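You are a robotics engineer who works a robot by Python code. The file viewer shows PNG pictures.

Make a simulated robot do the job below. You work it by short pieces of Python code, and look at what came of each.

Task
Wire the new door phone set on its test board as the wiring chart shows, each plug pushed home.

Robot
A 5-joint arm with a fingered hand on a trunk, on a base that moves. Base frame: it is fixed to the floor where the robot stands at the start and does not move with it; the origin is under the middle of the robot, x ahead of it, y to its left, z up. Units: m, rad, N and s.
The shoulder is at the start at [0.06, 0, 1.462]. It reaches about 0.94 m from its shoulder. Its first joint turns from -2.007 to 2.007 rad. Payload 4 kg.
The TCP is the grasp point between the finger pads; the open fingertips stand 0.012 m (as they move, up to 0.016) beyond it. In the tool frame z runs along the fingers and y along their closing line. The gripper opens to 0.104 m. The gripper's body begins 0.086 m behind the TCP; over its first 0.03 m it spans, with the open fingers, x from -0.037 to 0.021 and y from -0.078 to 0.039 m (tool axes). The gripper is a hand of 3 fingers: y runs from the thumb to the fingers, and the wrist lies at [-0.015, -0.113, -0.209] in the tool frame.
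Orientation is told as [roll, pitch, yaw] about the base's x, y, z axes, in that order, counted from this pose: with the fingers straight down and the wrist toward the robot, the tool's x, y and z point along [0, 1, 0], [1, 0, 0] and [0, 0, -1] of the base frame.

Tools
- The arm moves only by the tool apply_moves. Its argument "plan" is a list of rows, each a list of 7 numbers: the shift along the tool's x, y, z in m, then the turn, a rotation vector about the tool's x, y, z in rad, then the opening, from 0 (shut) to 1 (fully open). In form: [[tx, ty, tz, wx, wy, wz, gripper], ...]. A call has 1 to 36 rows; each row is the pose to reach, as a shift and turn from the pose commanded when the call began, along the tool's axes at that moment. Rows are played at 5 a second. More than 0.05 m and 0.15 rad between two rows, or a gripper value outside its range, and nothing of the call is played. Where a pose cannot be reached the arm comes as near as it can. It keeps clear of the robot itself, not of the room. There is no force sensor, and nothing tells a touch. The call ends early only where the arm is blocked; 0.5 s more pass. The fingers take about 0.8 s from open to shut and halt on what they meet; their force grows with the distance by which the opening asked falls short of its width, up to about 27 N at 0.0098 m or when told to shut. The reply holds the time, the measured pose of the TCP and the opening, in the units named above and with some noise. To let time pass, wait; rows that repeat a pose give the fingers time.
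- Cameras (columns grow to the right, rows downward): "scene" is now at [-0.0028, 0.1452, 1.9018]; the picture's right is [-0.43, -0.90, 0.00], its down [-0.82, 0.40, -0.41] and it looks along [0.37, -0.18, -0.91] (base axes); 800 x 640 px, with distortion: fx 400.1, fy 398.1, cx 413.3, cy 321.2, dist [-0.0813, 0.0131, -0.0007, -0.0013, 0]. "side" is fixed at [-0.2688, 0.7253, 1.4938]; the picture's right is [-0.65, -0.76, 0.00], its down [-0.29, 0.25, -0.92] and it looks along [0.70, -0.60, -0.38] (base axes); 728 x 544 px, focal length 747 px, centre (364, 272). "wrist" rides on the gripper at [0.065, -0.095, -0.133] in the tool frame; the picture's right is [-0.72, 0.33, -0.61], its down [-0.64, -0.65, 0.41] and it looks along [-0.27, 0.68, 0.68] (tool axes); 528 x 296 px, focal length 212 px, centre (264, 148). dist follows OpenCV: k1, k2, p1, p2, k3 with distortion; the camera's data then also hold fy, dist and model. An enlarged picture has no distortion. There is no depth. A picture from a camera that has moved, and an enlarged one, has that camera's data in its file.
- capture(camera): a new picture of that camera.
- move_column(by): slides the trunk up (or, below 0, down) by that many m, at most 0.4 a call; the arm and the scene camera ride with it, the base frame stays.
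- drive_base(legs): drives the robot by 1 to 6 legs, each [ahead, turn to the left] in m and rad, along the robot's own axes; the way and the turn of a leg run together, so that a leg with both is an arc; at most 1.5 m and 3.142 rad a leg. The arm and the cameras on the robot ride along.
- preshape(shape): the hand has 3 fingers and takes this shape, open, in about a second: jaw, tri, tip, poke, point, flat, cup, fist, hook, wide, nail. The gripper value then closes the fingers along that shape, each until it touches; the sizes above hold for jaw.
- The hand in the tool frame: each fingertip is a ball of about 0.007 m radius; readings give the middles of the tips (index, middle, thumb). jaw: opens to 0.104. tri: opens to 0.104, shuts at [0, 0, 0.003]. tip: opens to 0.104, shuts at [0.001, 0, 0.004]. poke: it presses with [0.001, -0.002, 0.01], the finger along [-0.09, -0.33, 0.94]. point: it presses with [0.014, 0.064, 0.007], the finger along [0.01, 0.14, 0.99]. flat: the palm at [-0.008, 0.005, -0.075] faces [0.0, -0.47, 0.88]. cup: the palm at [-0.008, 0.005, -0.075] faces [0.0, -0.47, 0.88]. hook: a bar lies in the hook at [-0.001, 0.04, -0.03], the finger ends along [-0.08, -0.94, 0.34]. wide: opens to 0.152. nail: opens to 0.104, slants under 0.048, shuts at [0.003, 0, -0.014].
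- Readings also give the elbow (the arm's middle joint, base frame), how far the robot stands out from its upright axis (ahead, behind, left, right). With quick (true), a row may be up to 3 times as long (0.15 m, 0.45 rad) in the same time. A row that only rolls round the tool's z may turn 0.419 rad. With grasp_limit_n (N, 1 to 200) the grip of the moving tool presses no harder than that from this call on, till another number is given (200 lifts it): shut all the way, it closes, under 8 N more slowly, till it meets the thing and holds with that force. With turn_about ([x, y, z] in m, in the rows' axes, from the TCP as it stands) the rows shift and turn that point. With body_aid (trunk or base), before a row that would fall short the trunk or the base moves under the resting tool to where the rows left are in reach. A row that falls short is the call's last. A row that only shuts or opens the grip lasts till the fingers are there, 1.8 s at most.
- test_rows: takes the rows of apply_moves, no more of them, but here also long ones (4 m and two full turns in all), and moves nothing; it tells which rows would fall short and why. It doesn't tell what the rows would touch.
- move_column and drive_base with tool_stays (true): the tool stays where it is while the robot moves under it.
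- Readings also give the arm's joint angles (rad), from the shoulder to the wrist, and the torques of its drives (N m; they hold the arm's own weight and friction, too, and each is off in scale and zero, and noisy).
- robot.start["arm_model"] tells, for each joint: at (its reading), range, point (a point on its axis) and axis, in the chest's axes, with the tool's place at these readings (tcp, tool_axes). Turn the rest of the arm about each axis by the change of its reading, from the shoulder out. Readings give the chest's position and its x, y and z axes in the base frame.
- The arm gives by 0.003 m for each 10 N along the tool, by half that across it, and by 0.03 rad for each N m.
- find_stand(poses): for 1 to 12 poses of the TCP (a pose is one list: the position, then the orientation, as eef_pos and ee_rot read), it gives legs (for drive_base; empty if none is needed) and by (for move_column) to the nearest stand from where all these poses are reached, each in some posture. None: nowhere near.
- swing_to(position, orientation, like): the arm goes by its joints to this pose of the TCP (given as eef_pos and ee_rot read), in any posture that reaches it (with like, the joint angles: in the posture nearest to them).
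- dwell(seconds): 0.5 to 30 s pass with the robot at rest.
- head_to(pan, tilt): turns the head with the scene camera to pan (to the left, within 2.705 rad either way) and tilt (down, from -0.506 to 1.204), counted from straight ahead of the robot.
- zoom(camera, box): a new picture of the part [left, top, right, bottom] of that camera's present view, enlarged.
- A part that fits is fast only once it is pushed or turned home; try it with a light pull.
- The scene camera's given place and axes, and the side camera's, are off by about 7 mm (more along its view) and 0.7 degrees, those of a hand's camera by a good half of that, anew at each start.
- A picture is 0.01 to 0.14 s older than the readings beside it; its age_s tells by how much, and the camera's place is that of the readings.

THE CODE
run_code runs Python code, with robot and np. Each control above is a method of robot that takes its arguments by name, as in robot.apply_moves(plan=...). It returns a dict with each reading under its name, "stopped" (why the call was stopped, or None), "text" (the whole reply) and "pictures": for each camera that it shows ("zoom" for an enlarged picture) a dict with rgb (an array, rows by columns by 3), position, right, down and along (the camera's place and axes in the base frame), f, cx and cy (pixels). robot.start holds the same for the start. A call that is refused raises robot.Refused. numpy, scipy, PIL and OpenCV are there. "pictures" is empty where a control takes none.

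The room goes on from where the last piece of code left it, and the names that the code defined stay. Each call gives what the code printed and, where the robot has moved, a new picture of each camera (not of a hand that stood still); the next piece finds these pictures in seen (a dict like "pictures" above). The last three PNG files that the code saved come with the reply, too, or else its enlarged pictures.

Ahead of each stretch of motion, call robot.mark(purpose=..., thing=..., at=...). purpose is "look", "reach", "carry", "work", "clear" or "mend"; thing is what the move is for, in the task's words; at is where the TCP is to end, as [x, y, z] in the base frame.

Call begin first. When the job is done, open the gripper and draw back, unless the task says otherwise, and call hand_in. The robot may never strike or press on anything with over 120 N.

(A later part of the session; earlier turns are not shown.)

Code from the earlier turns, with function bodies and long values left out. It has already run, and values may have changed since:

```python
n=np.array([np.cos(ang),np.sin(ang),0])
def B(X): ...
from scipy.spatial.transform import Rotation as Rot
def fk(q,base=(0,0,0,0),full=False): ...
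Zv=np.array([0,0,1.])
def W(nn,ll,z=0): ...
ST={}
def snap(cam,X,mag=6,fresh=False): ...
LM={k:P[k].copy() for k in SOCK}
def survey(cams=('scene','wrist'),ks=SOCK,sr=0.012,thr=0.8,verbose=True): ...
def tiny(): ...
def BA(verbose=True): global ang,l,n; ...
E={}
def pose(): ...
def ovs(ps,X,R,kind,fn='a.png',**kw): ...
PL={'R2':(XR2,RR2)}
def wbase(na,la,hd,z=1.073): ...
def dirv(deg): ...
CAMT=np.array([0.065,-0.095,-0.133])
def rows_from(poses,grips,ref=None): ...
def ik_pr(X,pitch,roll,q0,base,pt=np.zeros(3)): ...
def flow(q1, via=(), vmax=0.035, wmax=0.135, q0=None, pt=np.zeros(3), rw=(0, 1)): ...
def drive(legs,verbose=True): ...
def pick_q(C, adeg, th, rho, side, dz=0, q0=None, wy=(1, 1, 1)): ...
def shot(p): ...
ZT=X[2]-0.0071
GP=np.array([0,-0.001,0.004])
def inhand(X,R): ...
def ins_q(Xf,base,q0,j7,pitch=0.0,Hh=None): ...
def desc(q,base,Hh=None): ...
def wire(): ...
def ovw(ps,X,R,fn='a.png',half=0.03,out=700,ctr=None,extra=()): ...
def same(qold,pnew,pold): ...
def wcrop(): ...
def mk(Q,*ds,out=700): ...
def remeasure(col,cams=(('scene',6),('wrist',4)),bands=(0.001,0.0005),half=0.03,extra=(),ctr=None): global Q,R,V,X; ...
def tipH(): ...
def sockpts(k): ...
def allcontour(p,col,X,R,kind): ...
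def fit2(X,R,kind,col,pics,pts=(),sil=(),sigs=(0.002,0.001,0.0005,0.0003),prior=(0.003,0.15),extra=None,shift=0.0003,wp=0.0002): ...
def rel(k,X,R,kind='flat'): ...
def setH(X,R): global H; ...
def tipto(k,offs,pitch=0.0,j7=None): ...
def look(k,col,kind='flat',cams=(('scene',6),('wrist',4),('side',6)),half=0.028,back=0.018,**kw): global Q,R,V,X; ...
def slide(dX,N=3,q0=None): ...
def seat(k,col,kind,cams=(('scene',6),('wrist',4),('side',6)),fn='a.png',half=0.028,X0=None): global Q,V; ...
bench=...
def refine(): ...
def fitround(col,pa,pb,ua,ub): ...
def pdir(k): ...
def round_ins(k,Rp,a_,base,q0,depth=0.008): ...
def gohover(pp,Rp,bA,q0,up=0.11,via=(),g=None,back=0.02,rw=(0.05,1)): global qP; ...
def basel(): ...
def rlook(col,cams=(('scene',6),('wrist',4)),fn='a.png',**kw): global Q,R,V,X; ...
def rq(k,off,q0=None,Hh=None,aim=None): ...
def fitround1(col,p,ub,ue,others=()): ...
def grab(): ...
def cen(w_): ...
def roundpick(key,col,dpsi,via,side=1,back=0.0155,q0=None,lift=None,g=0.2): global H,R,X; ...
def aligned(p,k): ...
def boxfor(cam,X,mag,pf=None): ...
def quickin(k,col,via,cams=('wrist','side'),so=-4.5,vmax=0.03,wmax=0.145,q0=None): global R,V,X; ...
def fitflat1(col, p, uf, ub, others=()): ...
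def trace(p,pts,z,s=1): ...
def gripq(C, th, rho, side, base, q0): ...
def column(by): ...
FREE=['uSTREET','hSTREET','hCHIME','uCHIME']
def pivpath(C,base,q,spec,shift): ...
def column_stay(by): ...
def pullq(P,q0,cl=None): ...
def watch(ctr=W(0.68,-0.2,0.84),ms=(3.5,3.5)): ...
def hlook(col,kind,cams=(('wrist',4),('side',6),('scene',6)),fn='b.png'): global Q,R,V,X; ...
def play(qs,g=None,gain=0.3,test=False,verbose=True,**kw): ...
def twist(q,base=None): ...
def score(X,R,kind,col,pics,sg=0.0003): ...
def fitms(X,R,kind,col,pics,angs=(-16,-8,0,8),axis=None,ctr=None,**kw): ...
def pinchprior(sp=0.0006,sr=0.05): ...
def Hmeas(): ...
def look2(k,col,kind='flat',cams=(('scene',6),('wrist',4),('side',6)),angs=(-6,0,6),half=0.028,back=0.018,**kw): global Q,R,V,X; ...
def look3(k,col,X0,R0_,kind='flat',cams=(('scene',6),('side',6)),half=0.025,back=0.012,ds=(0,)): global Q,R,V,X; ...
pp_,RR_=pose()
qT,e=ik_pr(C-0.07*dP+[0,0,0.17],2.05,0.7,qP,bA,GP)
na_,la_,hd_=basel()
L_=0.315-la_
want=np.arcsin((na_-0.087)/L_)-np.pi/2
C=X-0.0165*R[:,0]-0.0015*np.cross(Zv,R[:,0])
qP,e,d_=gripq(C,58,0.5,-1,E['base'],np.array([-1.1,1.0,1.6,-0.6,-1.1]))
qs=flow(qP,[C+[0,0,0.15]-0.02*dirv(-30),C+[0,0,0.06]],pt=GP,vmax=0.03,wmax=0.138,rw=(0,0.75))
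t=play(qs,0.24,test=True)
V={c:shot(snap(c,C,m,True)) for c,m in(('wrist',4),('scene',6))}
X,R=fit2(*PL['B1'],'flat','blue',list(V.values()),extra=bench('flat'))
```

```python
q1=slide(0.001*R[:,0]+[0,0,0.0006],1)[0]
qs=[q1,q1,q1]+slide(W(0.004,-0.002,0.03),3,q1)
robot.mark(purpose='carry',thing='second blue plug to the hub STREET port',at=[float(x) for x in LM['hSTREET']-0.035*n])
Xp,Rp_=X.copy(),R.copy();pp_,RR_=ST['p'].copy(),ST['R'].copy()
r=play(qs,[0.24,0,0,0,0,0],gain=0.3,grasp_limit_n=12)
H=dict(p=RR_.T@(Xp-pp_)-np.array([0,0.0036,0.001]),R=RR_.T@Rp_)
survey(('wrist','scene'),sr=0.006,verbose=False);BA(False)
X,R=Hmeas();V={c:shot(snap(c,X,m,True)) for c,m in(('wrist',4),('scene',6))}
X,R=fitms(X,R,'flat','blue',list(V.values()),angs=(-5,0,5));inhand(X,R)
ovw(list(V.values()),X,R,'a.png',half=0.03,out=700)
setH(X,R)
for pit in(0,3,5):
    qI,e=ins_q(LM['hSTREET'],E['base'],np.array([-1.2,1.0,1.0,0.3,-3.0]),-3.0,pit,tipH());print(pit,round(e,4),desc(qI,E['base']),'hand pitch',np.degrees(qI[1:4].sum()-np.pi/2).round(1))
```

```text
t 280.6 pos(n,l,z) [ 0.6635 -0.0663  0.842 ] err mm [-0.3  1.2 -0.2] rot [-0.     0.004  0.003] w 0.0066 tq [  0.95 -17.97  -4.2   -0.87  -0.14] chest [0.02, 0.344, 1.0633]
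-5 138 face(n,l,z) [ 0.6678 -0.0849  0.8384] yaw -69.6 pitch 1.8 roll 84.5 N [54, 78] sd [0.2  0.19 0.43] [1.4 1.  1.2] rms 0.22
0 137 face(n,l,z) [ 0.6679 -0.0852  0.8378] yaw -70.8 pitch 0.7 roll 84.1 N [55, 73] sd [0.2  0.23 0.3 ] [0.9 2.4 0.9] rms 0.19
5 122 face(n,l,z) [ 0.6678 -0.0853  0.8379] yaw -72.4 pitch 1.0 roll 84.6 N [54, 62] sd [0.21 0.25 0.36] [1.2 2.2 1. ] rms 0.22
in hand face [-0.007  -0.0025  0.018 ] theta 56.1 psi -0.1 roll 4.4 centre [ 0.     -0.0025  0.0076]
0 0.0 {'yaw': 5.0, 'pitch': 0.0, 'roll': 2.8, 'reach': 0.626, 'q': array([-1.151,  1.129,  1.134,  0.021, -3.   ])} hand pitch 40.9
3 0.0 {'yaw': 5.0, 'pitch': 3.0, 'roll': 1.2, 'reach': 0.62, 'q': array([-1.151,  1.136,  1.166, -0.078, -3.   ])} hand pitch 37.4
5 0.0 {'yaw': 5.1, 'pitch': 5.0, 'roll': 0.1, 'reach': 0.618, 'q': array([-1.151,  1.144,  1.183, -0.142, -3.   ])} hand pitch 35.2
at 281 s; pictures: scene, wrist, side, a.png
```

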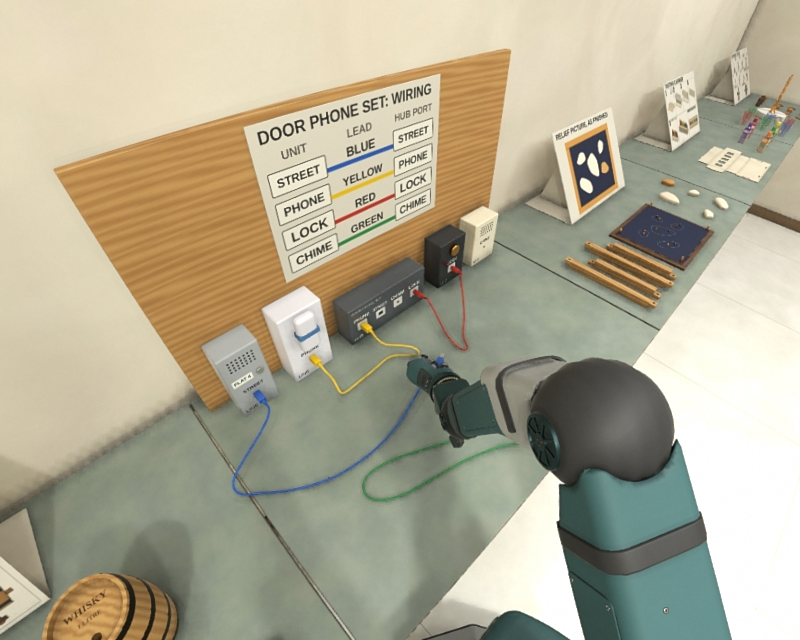

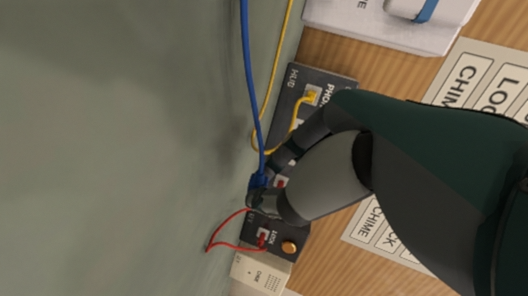

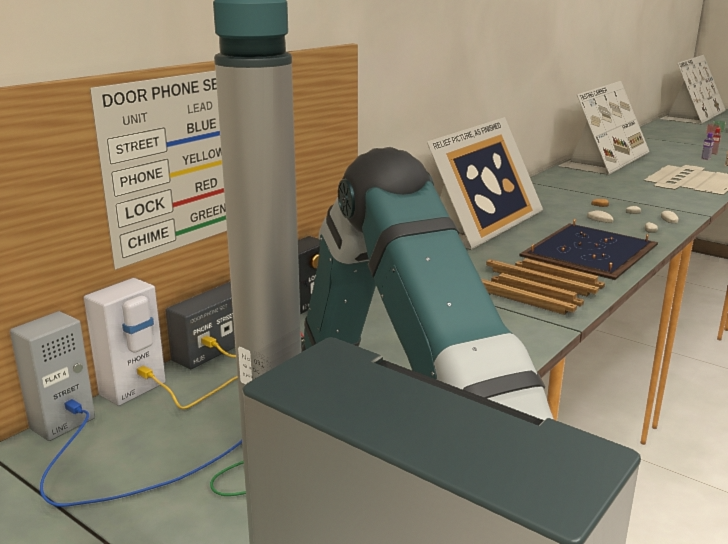

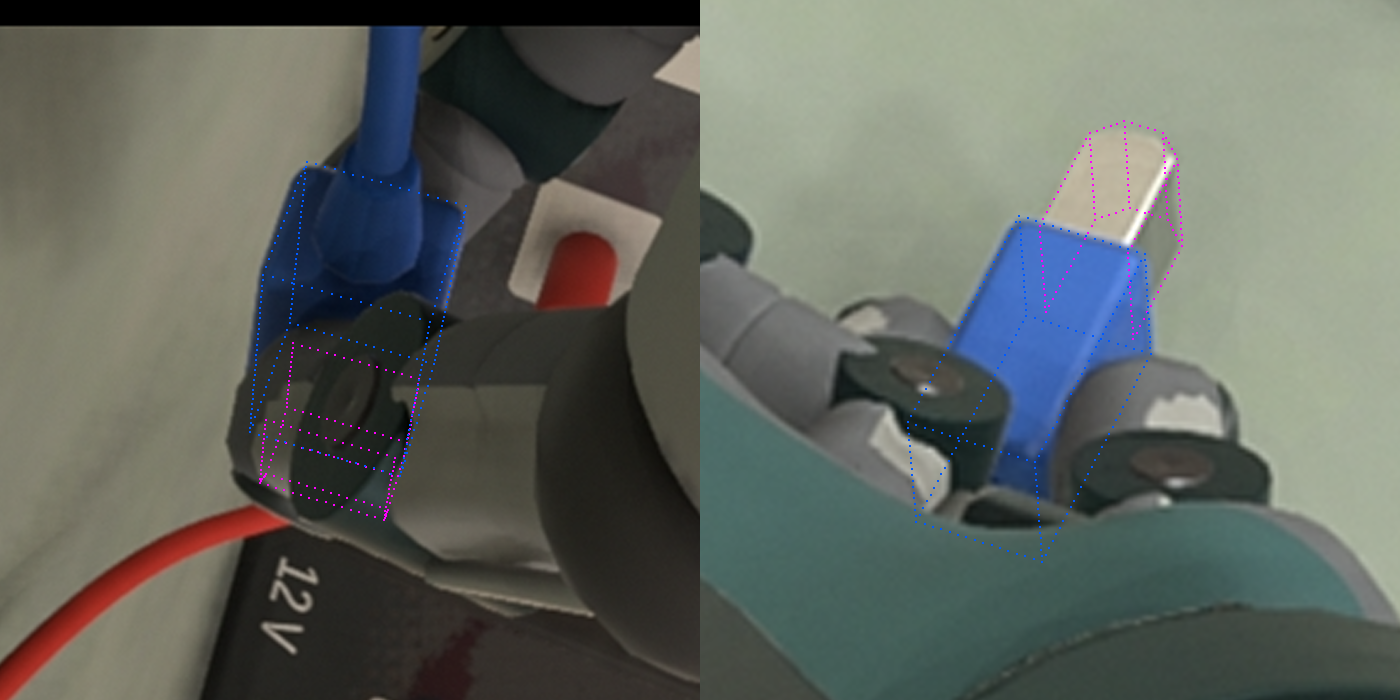

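```python
qI,e=ins_q(LM['hSTREET']-0.009*n+[0,0,0.002],E['base'],np.array([-1.2,1.0,1.0,0.3,-3.0]),-3.0,2,tipH());pI=fk(qI,E['base'])[0]
pp_=pose()[0]
qs=flow(qI,[pp_+W(0.03,-0.005,0.07),pI+W(-0.025,-0.008,0.07)],vmax=0.03,wmax=0.138,rw=(0,0.8))
t=play(qs,0,test=True);assert t.startswith('every'),t
r=play(qs,0,gain=0.3,grasp_limit_n=10)
v=look2('hSTREET','blue',cams=(('scene',6),('wrist',4),('side',6)),angs=(-4,0,4))
```

```text
t 284.5 pos(n,l,z) [ 0.8195 -0.0755  0.8502] err mm [ 0.4 -0.5  1.3] rot [-0.001 -0.001 -0.001] w 0.0051 tq [  0.32 -21.82  -5.95  -0.61  -0.26] chest [0.02, 0.344, 1.0633]
-4 212 face(n,l,z) [ 0.8391 -0.0798  0.8514] yaw 2.3 pitch 2.5 roll 7.6 N [83, 64, 75] sd [0.25 0.19 0.31] [0.9 0.7 0.7] rms 0.2
0 212 face(n,l,z) [ 0.8391 -0.0798  0.8513] yaw 2.3 pitch 2.4 roll 7.6 N [83, 64, 75] sd [0.17 0.14 0.19] [0.8 0.7 0.5] rms 0.19
4 212 face(n,l,z) [ 0.839  -0.0798  0.8514] yaw 2.4 pitch 2.5 roll 7.5 N [83, 66, 75] sd [0.25 0.19 0.31] [0.8 0.7 0.7] rms 0.2
tip - socket (n,l,z) mm [-7.24 -2.3   2.06]
in hand face [-0.0058 -0.0011  0.0192] theta 58.5 psi -0.6 roll -1.4 centre [ 0.0007 -0.0009  0.0085]
at 284 s; pictures: scene, wrist, side, a.png
```

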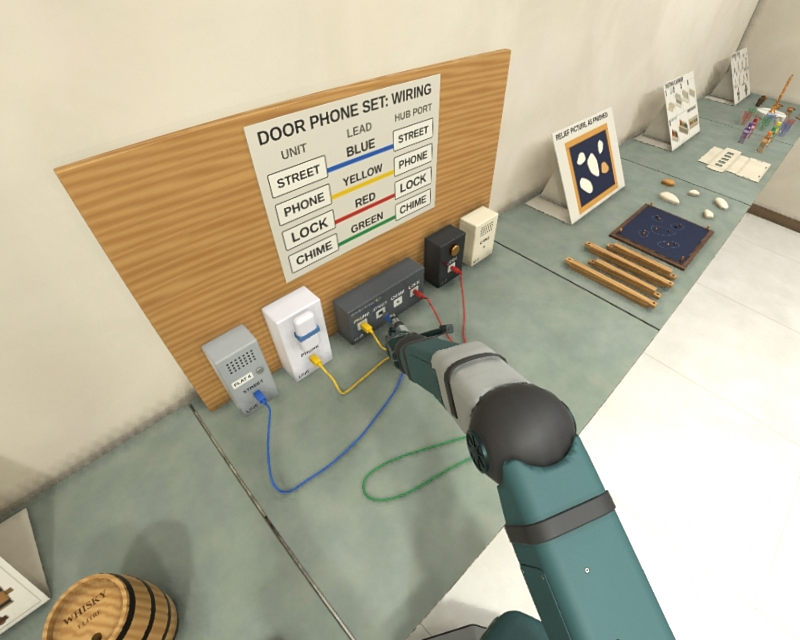

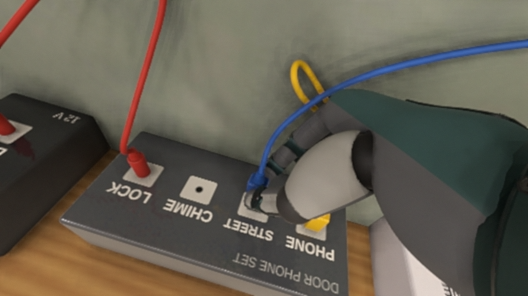

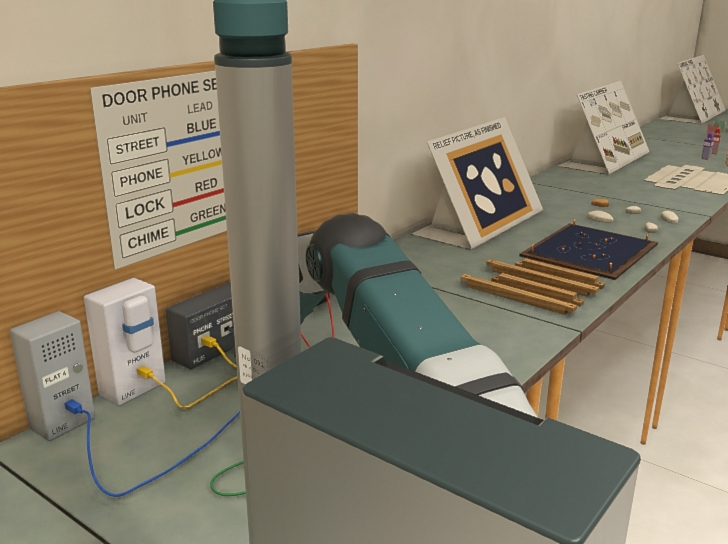

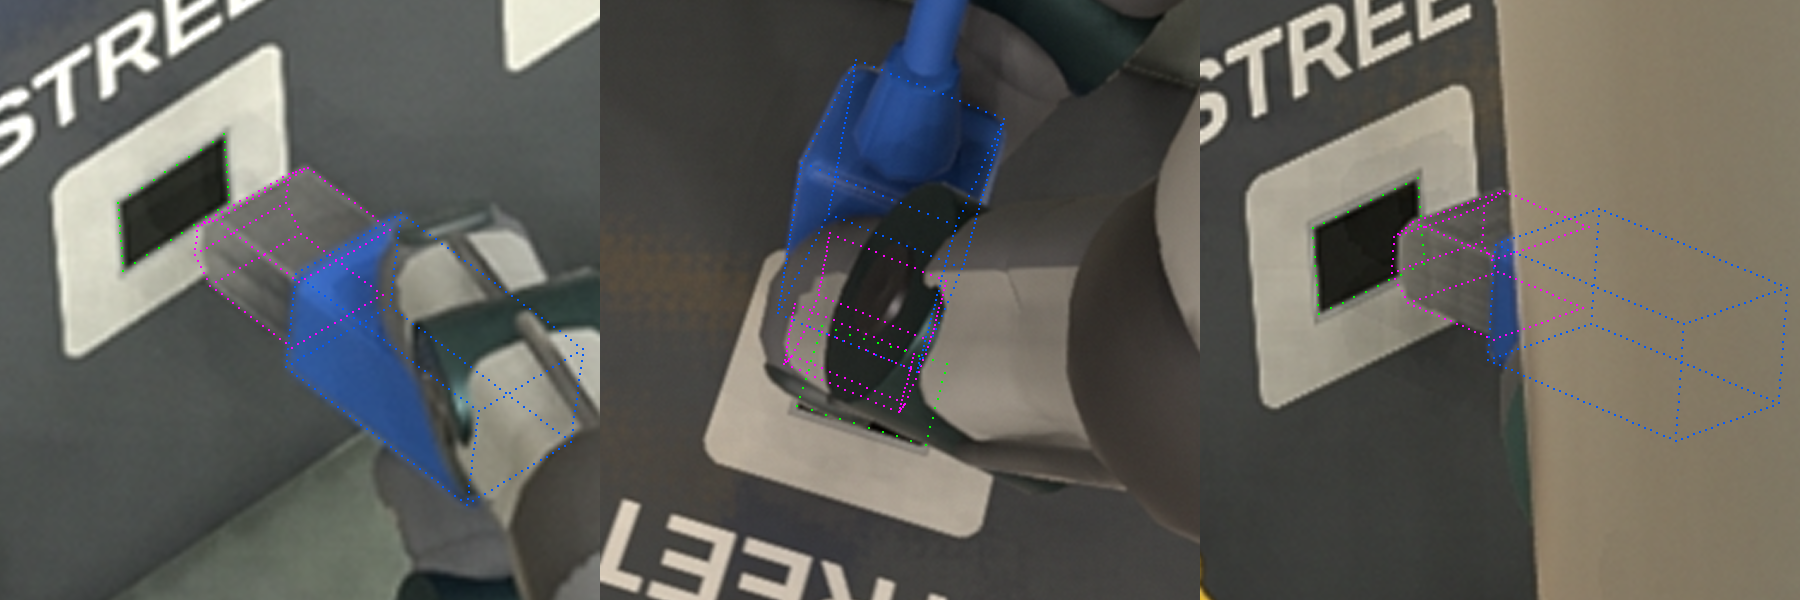

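```python
setH(X,R)
qs=[tipto('hSTREET',[o],pitch=p_,j7=-3.0)[0] for o,p_ in(((-6,-0.6,1.0),4),((-4,0.4,0),5.5),((-2.2,0.4,0),5.5))];print(desc(qs[-1],E['base']))
r=play(qs,0,gain=0)
v=look2('hSTREET','blue',cams=(('scene',6),('wrist',4),('side',6)),angs=(0,),half=0.022,back=0.012)
```

```text
{'yaw': 2.7, 'pitch': 5.5, 'roll': 6.1, 'reach': 0.613, 'q': array([-1.152,  1.131,  1.211, -0.158, -3.   ])}
t 285.5 pos(n,l,z) [ 0.8246 -0.0744  0.8455] err mm [ 0.2 -1.6  0.2] rot [ 0.003  0.001 -0.004] w 0.005 tq [  0.3  -22.03  -6.04  -0.79  -0.15] chest [0.0201, 0.344, 1.0633]
0 338 face(n,l,z) [ 0.8437 -0.0769  0.8478] yaw 3.0 pitch 5.6 roll 5.5 N [166, 50, 133] sd [0.17 0.14 0.18] [0.8 0.7 0.5] rms 0.22
tip - socket (n,l,z) mm [-2.65  0.78 -0.73]
in hand face [-0.0071 -0.001   0.018 ] theta 58.0 psi -0.8 roll -0.6 centre [-0.0005 -0.0008  0.0074]
at 286 s; pictures: scene, wrist, side, a.png
```

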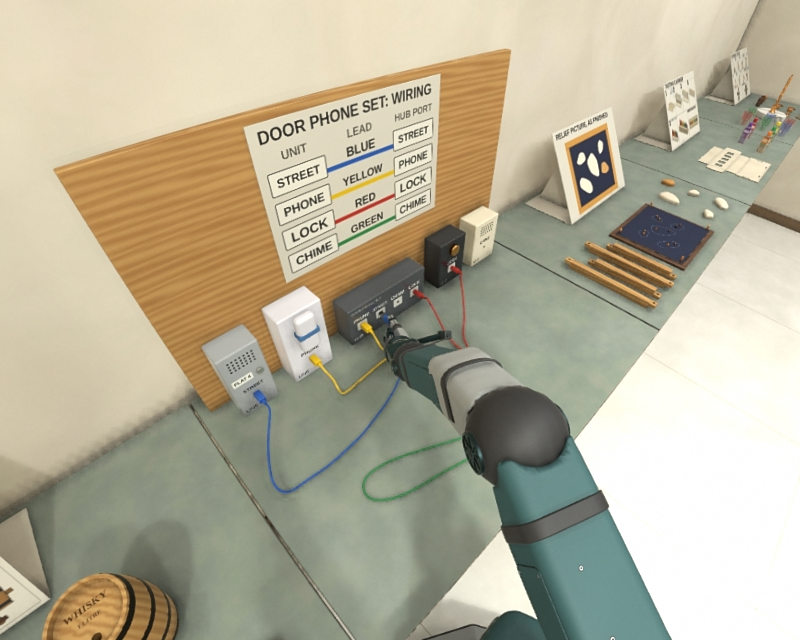

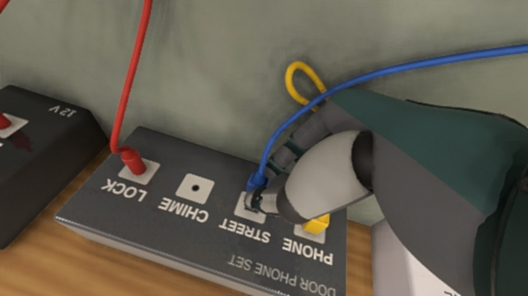

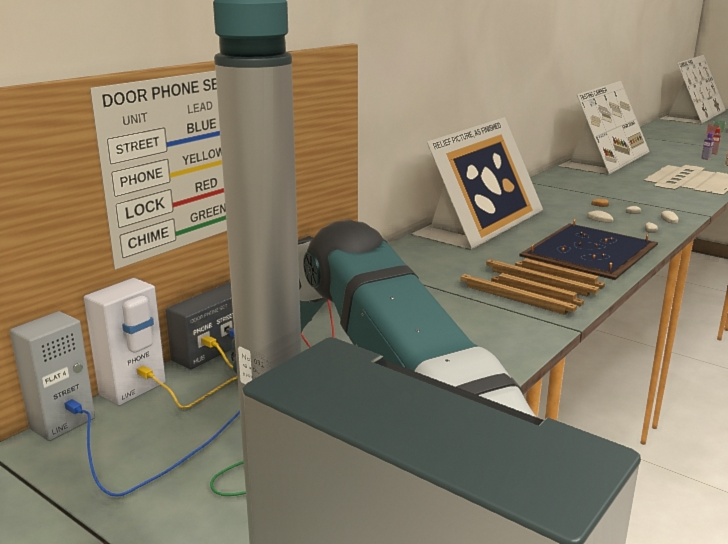

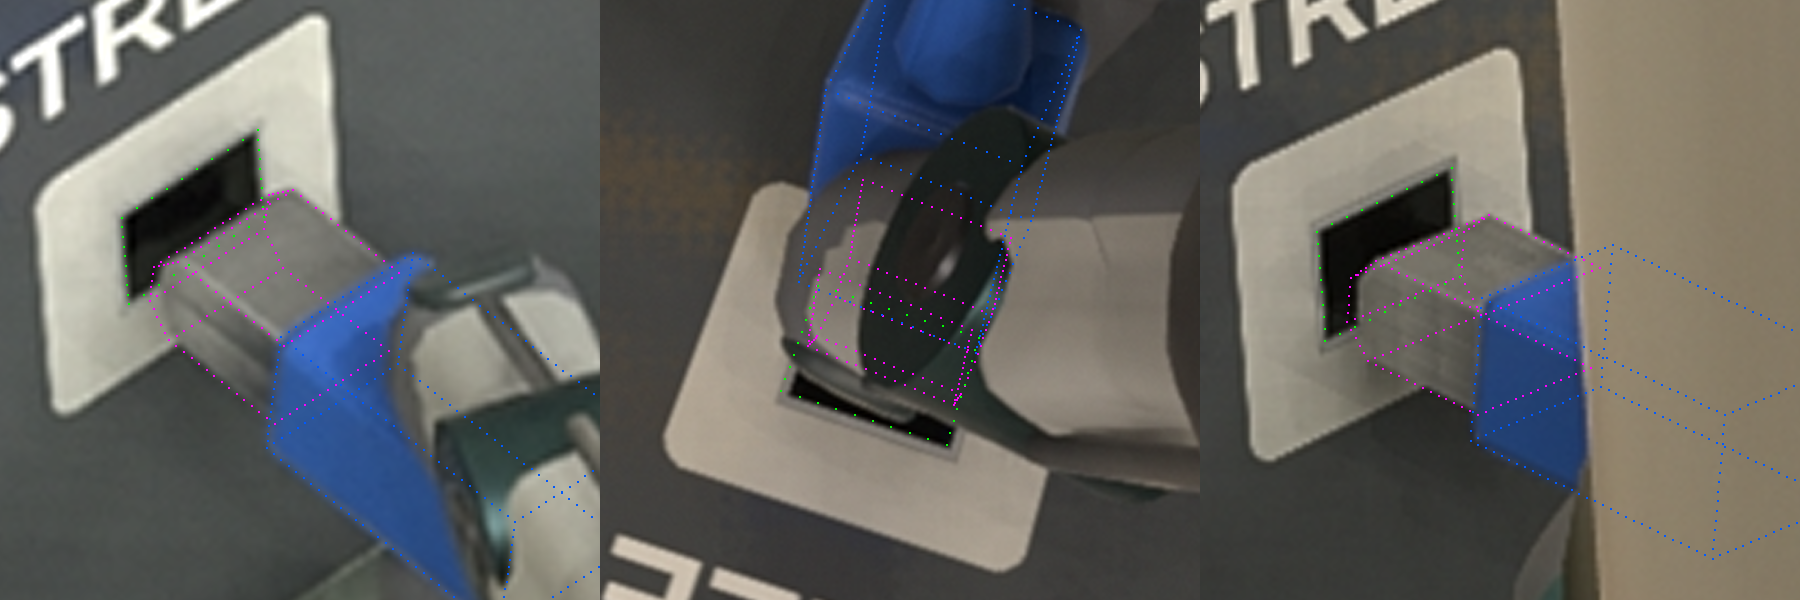

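```python
setH(X+W(0,-0.0003,0),R)
robot.mark(purpose='work',thing='push the blue plug into the hub STREET port',at=[float(x) for x in LM['hSTREET']-0.02*n])
qs=[tipto('hSTREET',[o],pitch=p_,j7=-3.0)[0] for o,p_ in(((-1,0,0.5),5.7),((1,0,0.5),6),((3,0,0.3),6),((5,0,0.6),6),((6.5,0,-0.2),6),((7.5,0,0.5),5.5))]
r=play(qs,0,gain=0,grasp_limit_n=12)
v=look3('hSTREET','blue',X,R,ds=(3,5,7,9),cams=(('scene',6),('side',6),('wrist',4)),half=0.022)
```

```text
t 287.1 pos(n,l,z) [ 0.8305 -0.0747  0.8455] err mm [-4.1 -1.4 -1.1] rot [-0.001 -0.008 -0.005] w 0.0051 tq [ -0.97 -22.16  -7.36  -1.36  -0.28] chest [0.0199, 0.3444, 1.0625]
334 face(n,l,z) [ 0.8505 -0.0775  0.8484] yaw 3.6 pitch 9.0 roll 2.5 N [157, 123, 77] sd [0.16 0.13 0.17] [0.6 0.6 0.4] rms 0.24
tip - socket (n,l,z) mm [4.02 0.33 0.62]
in hand face [-0.0074 -0.0014  0.019 ] theta 57.4 psi -3.8 roll 2.2 centre [-0.0006 -0.0005  0.0085]
at 287 s; pictures: scene, wrist, side, a.png
```

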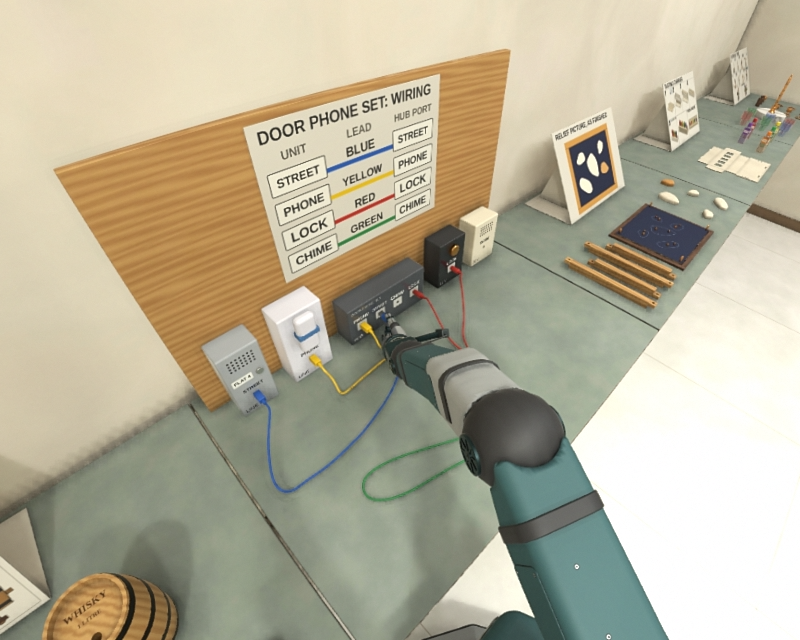

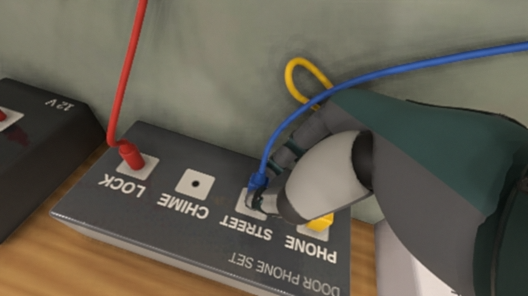

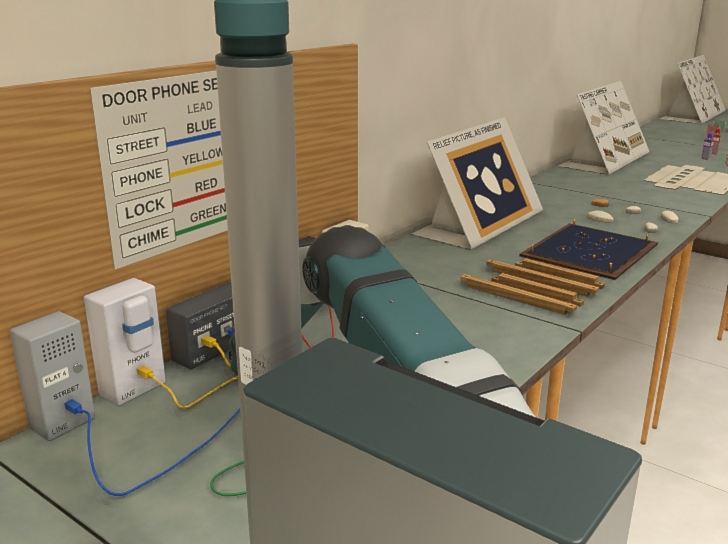

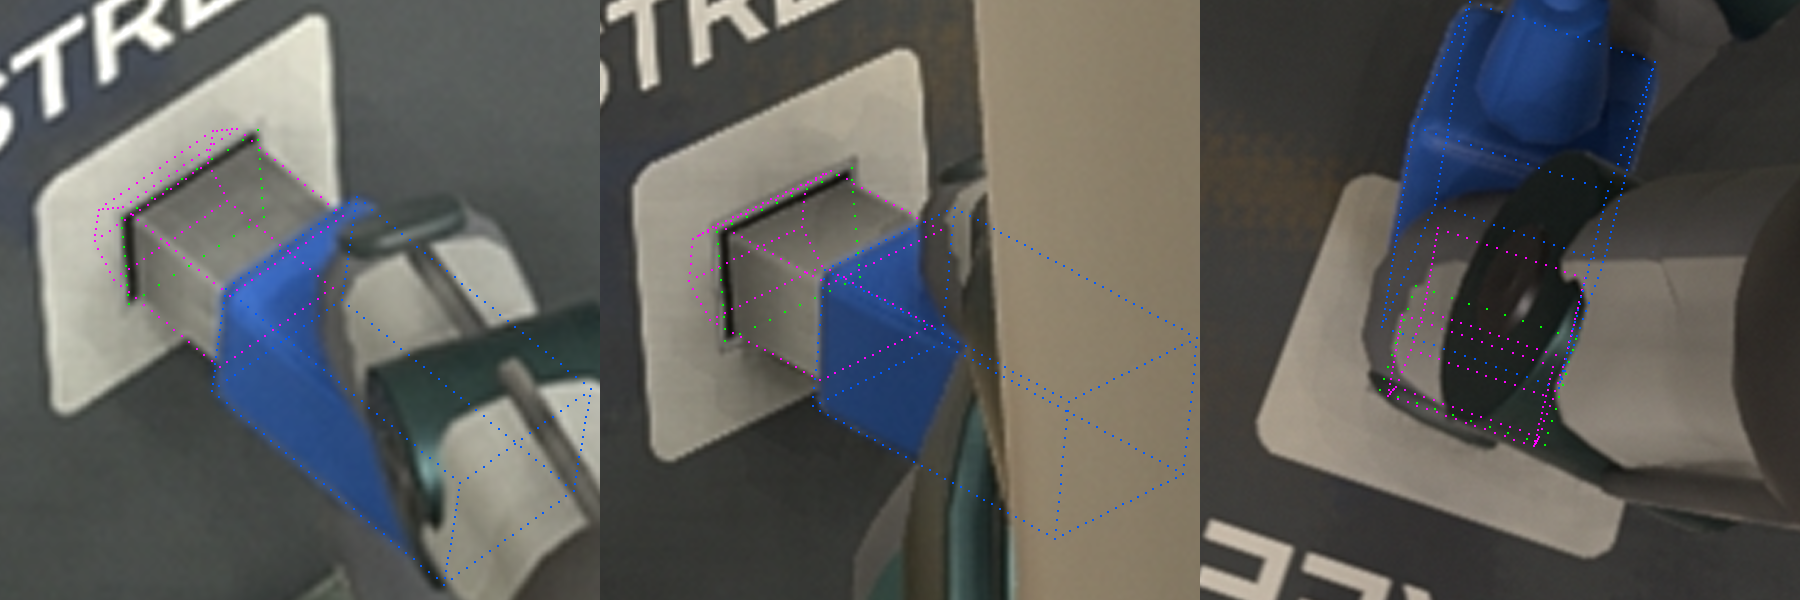

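```python
qs=[tipto('hSTREET',[o],pitch=p_,j7=-3.0)[0] for o,p_ in(((7.5,0.8,1.3),3.5),((9,1.6,2.0),1.5),((12,1.8,2.2),1),((15.5,1.8,2.2),1),((19,1.8,2.2),1),((21.5,1.8,2.2),1))]
r=play(qs,0,gain=0,grasp_limit_n=25)
v=look3('hSTREET','blue',LM['hSTREET'],Rot.from_rotvec(np.cross(R[:,0],n)).as_matrix()@R,ds=(-6,-4,-2,-0.5),cams=(('scene',6),('side',6),('wrist',4)),half=0.022)
```

```text
t 288.4 pos(n,l,z) [ 0.8414 -0.073   0.8498] err mm [-7.  -1.3 -1.3] rot [ 0.001  0.001 -0.007] w 0.0035 tq [ -3.26 -23.91  -9.96  -2.16  -0.49] chest [0.0186, 0.3442, 1.0634]
201 face(n,l,z) [ 0.8599 -0.0772  0.849 ] yaw -0.0 pitch -0.6 roll 4.8 N [133, 31, 57] sd [0.21 0.15 0.25] [0.9 0.8 0.5] rms 0.24
tip - socket (n,l,z) mm [13.54 -0.17 -0.92]
in hand face [-0.0051  0.0002  0.0182] theta 61.6 psi 0.3 roll 2.4 centre [0.0009 0.0001 0.0072]
at 288 s; pictures: scene, wrist, side, a.png
```

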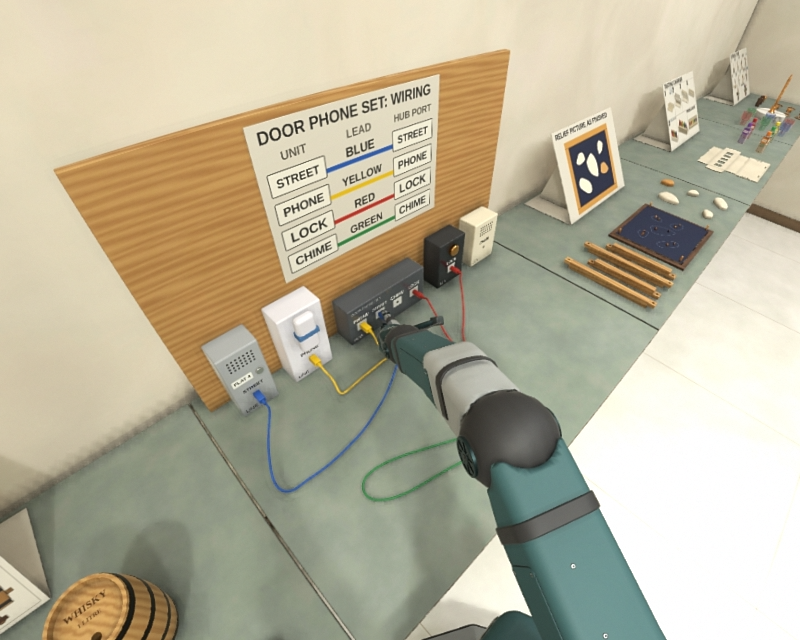

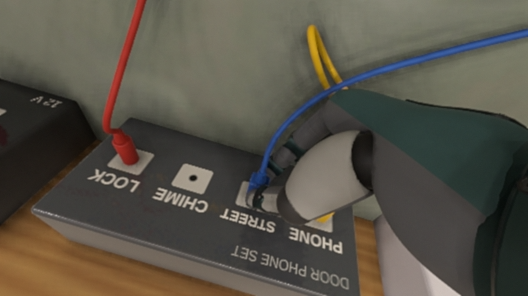

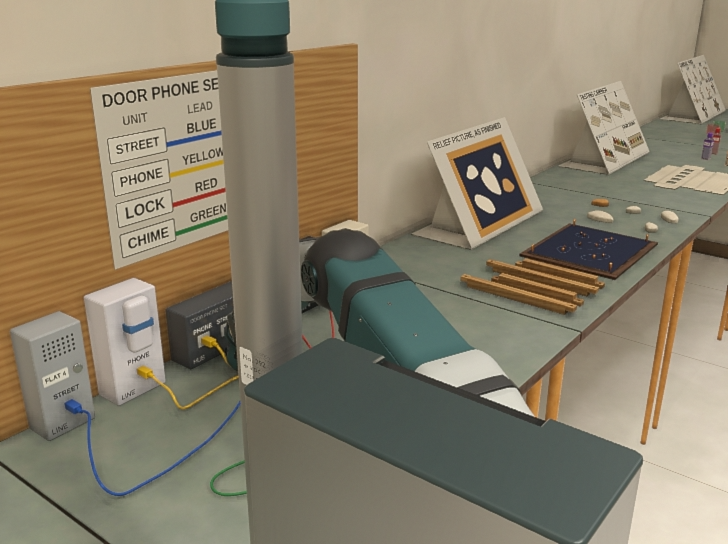

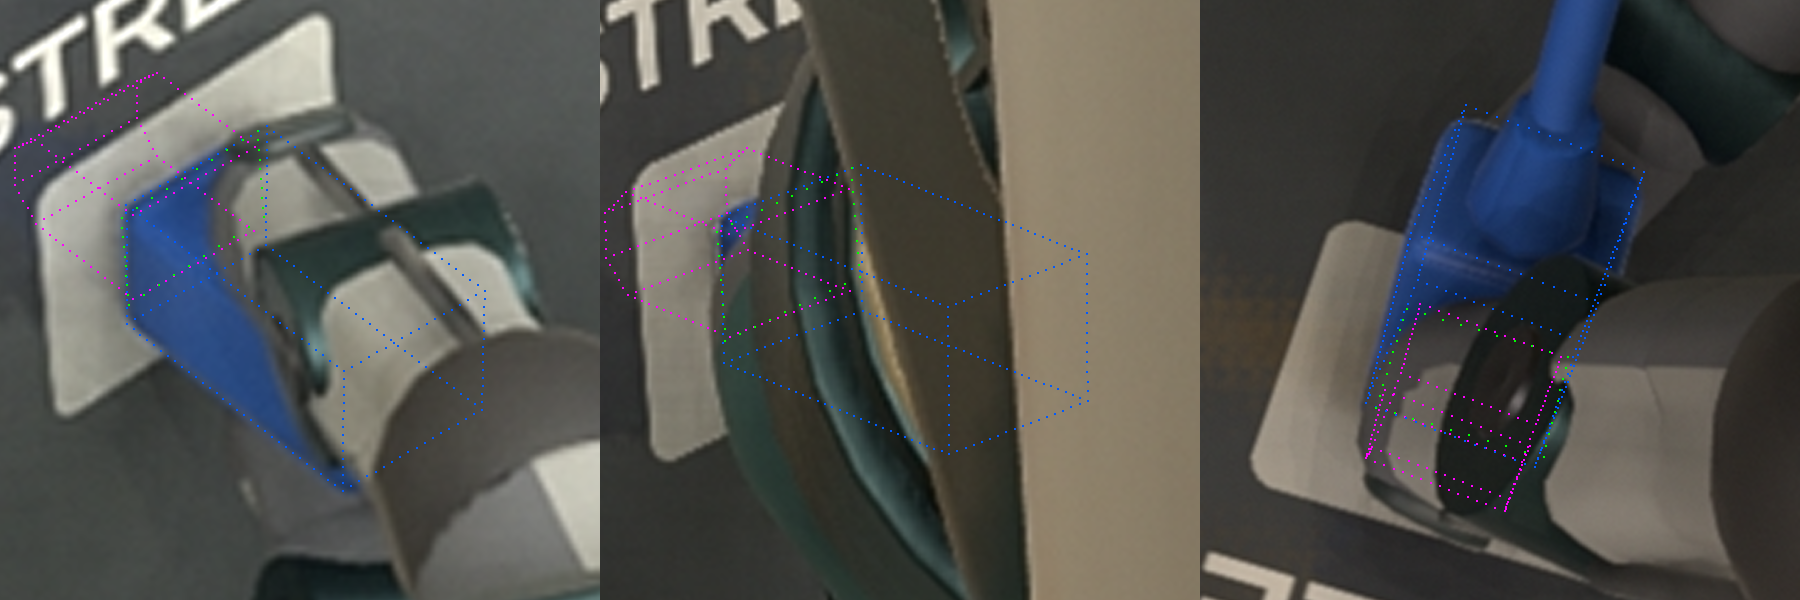

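```python
robot.mark(purpose='work',thing='blue plug in the hub STREET port: light pull',at=[float(x) for x in ST['p']-0.002*n])
qs=[tipto('hSTREET',[(d,1.5,1.8)],pitch=1,j7=-3.0)[0] for d in(18,14.5,12,11)]
r=play(qs,0,gain=0,grasp_limit_n=18)
v=look3('hSTREET','blue',X,R,ds=(0,-1.5),cams=(('scene',6),('wrist',4)),half=0.022)
def testq(qs,g=0.2):
    return robot.test_rows(plan=rows_from([fk(q,E['base']) for q in qs],g,pose()))['text'].split('\n')[0]
for la in(0.22,0.26):
    bA=wbase(0.086,la,-89.7,1.063)
    for key,dr in(('G1',W(0.07,-0.03,0)),('G2',W(0.08,-0.06,0))):
        X_,R_=PL[key];C=X_-0.017*R_[:,0];C[2]=ZT+0.007
        q=np.array([-1.0,0.6,2.2,-0.4,-0.2]);out=[]
        for th,s in((10,0),(20,0.3),(30,0.6),(45,0.85),(58,1)):
            q,e,d_=gripq(C+s*dr,th,0,-1,bA,q);out.append(q);print(la,key,th,round(e,4),round(d_,1),q.round(2))
        print(testq([E['q']+(out[0]-E['q'])*s for s in(0.3,0.6)]+out))
```

```text
t 289.5 pos(n,l,z) [ 0.8395 -0.0729  0.8498] err mm [ 1.6 -1.1 -0.9] rot [ 0.002  0.002 -0.002] w 0.0017 tq [  0.61 -21.85  -6.    -0.34  -0.18] chest [0.0208, 0.3443, 1.0625]
187 face(n,l,z) [ 0.8596 -0.0769  0.8497] yaw -0.7 pitch -1.1 roll 3.3 N [140, 72] sd [0.22 0.15 0.32] [0.7 0.8 0.5] rms 0.24
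tip - socket (n,l,z) mm [13.31 -0.05 -0.38]
in hand face [-0.0061 -0.0005  0.0196] theta 62.3 psi 0.7 roll 3.9 centre [-0.0003 -0.0006  0.0085]
0.22 G1 10 0.0 -112.9 [-0.94  0.48  2.36 -0.36 -0.28]
0.22 G1 20 0.0 -99.5 [-0.97  0.51  2.32 -0.41 -0.54]
0.22 G1 30 0.0 -88.8 [-1.    0.56  2.3  -0.53 -0.76]
0.22 G1 45 0.0 -77.8 [-1.02  0.64  2.32 -0.8  -1.03]
0.22 G1 58 0.0 -71.8 [-1.04  0.75  2.33 -1.08 -1.21]
every row is in reach
0.22 G2 10 0.0 -114.0 [-0.92  0.43  2.48 -0.43 -0.28]
0.22 G2 20 0.0 -101.1 [-0.95  0.47  2.42 -0.47 -0.54]
0.22 G2 30 0.0 -91.0 [-0.96  0.53  2.38 -0.57 -0.76]
0.22 G2 45 0.0 -80.4 [-0.98  0.63  2.38 -0.83 -1.03]
0.22 G2 58 0.0 -74.7 [-0.99  0.74  2.37 -1.11 -1.21]
every row is in reach
0.26 G1 10 0.0 -116.8 [-0.87  0.51  2.28 -0.31 -0.28]
0.26 G1 20 0.0 -103.4 [-0.91  0.55  2.24 -0.37 -0.54]
0.26 G1 30 0.0 -92.6 [-0.93  0.59  2.22 -0.48 -0.76]
0.26 G1 45 0.0 -81.5 [-0.96  0.67  2.25 -0.74 -1.03]
0.26 G1 58 0.0 -75.5 [-0.97  0.77  2.26 -1.02 -1.21]
every row is in reach
0.26 G2 10 0.0 -118.2 [-0.85  0.46  2.4  -0.38 -0.28]
0.26 G2 20 0.0 -105.2 [-0.87  0.51  2.34 -0.43 -0.54]
0.26 G2 30 0.0 -94.8 [-0.9   0.56  2.3  -0.52 -0.76]
0.26 G2 45 0.0 -84.1 [-0.91  0.65  2.3  -0.78 -1.03]
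0.26 G2 58 0.0 -78.3 [-0.93  0.76  2.3  -1.05 -1.21]
every row is in reach
at 290 s; pictures: scene, wrist, side, a.png
```

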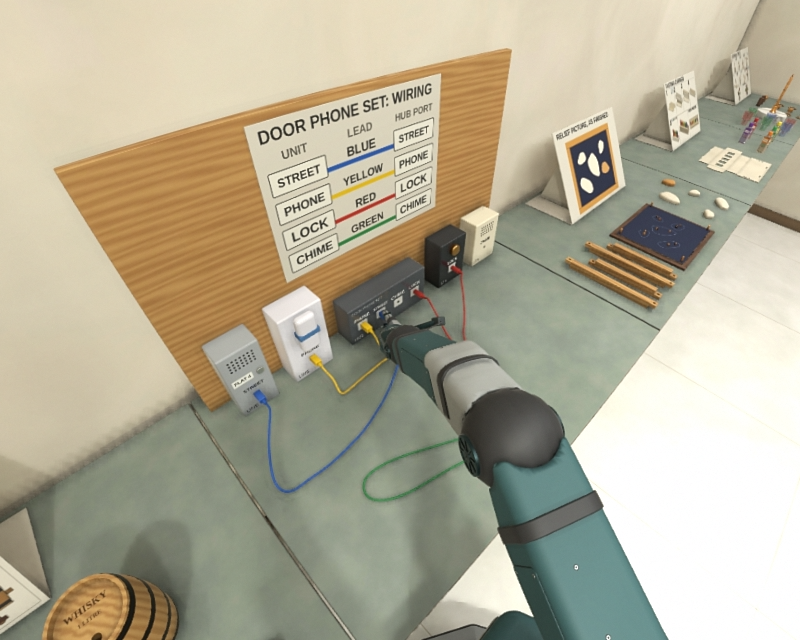

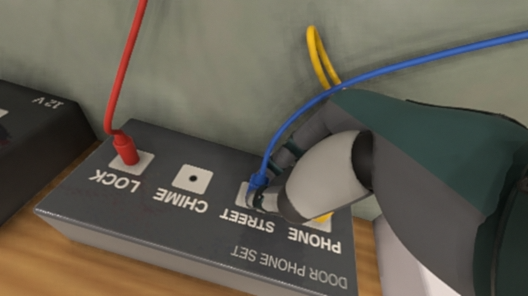

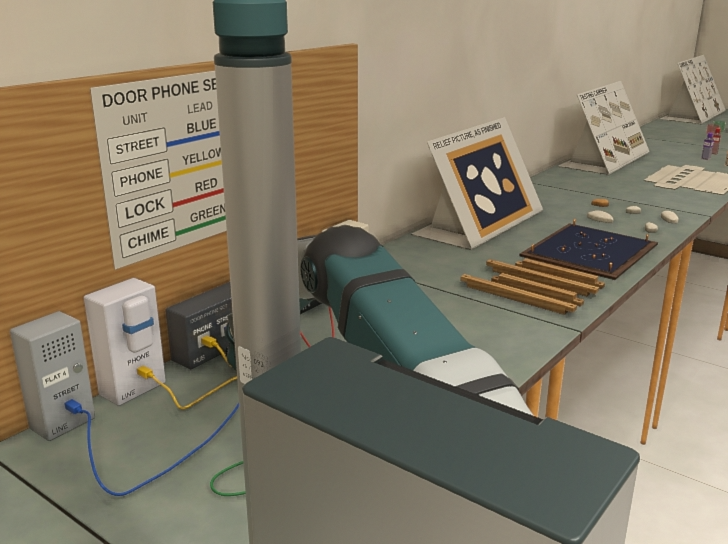

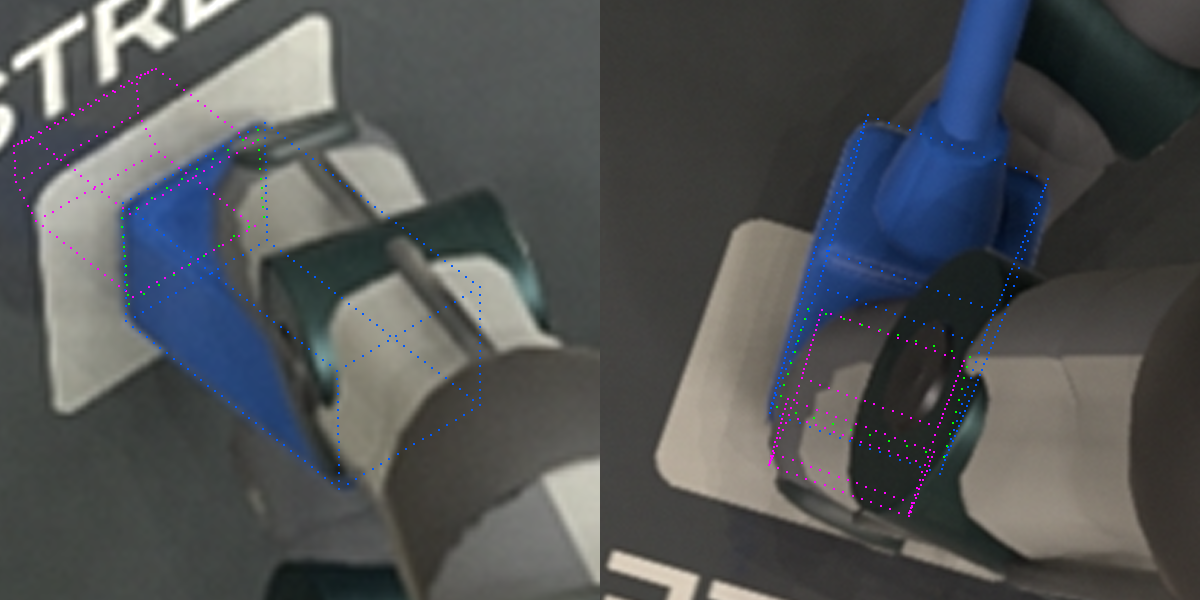

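```python
bA=wbase(0.086,0.22,-89.7,1.063)
X,R=PL['G1'];C=X-0.017*R[:,0];C[2]=ZT+0.0065
qT,e,d_=gripq(C+[0,0,0.085],9,0,-1,bA,np.array([-0.94,0.3,2.36,-0.2,-0.25]));print(qT,e,d_,B(fk(qT,E['base'])[0]))
pp_,RR_=pose()
qW=slide(W(-0.02,0.015,0.003),2)
qs=[E['q']]+qW+flow(qT,[pp_+W(-0.035,0.022,0.11),W(0.6,0.0,0.96)],q0=qW[-1],vmax=0.035,wmax=0.14,rw=(0.12,1))
t=play(qs,0.22,test=True);print(len(qs),t.split('\n')[0]);assert t.startswith('every')
robot.mark(purpose='clear',thing='blue plug in the hub STREET port',at=[float(x) for x in fk(qT,E['base'])[0]])
r=play(qs,0.22,gain=0.3)
robot.mark(purpose='reach',thing='first green plug',at=[float(x) for x in C])
r=drive([[0.11,0]])
FREE[:]=['hCHIME','uCHIME']
survey(('scene','wrist'),sr=0.008);BA(False)
V={c:snap(c,X-0.012*R[:,0],m,True) for c,m in(('scene',6),('wrist',4))};V={c:shot(p) for c,p in V.items() if p is not None}
X,R=fit2(X,R,'round','green',list(V.values()),extra=bench('round'));PL['G1']=(X,R)
ovs(list(V.values()),X,R,'round','a.png',half=0.04,out=600)
seat('hSTREET','blue','flat',cams=(('scene',6),('side',6)),fn='b.png')
```

```text
[-0.9377  0.2254  2.3536 -0.0994 -0.2573] 3.0741765688118e-08 -114.2490948446665 [0.452 0.015 0.897]
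27 every row is in reach
t 296.2 pos(n,l,z) [0.453  0.0133 0.8948] err mm [ 0.8 -1.4 -1.9] rot [-0.    -0.002 -0.005] w 0.025 tq [ 0.86 -9.9  -4.56 -0.66 -0.06] chest [0.0202, 0.3445, 1.063]
t 297.6 base(n,l) 0.08650052952223894 0.21989713138732 hd -89.73071731188448 stopped None [0.356, 0.286, 0.412, 0.326] [] w 0.025
scene hCHIME:0.98(0.2,-0.1) uCHIME:0.97(-0.1,-0.1)
wrist uCHIME:0.79(1.9,-1.0)
face(n,l,z) [ 0.444  -0.1135  0.807 ] yaw -114.3 pitch 0.8 roll 0.0 N [143, 113] sd [0.15 0.2  0.41] [8.6 1.  0.5] rms 0.29
face(n,l,z) [ 0.859  -0.0764  0.8505] yaw 0.6 pitch 0.3 roll 0.9 N [161, 136] sd [0.15 0.11 0.16] [0.8 0.5 0.4] rms 0.36
hSTREET gap mm 0.77 l 0.6 z 0.63
at 298 s; pictures: scene, wrist, side, a.png, b.png
```

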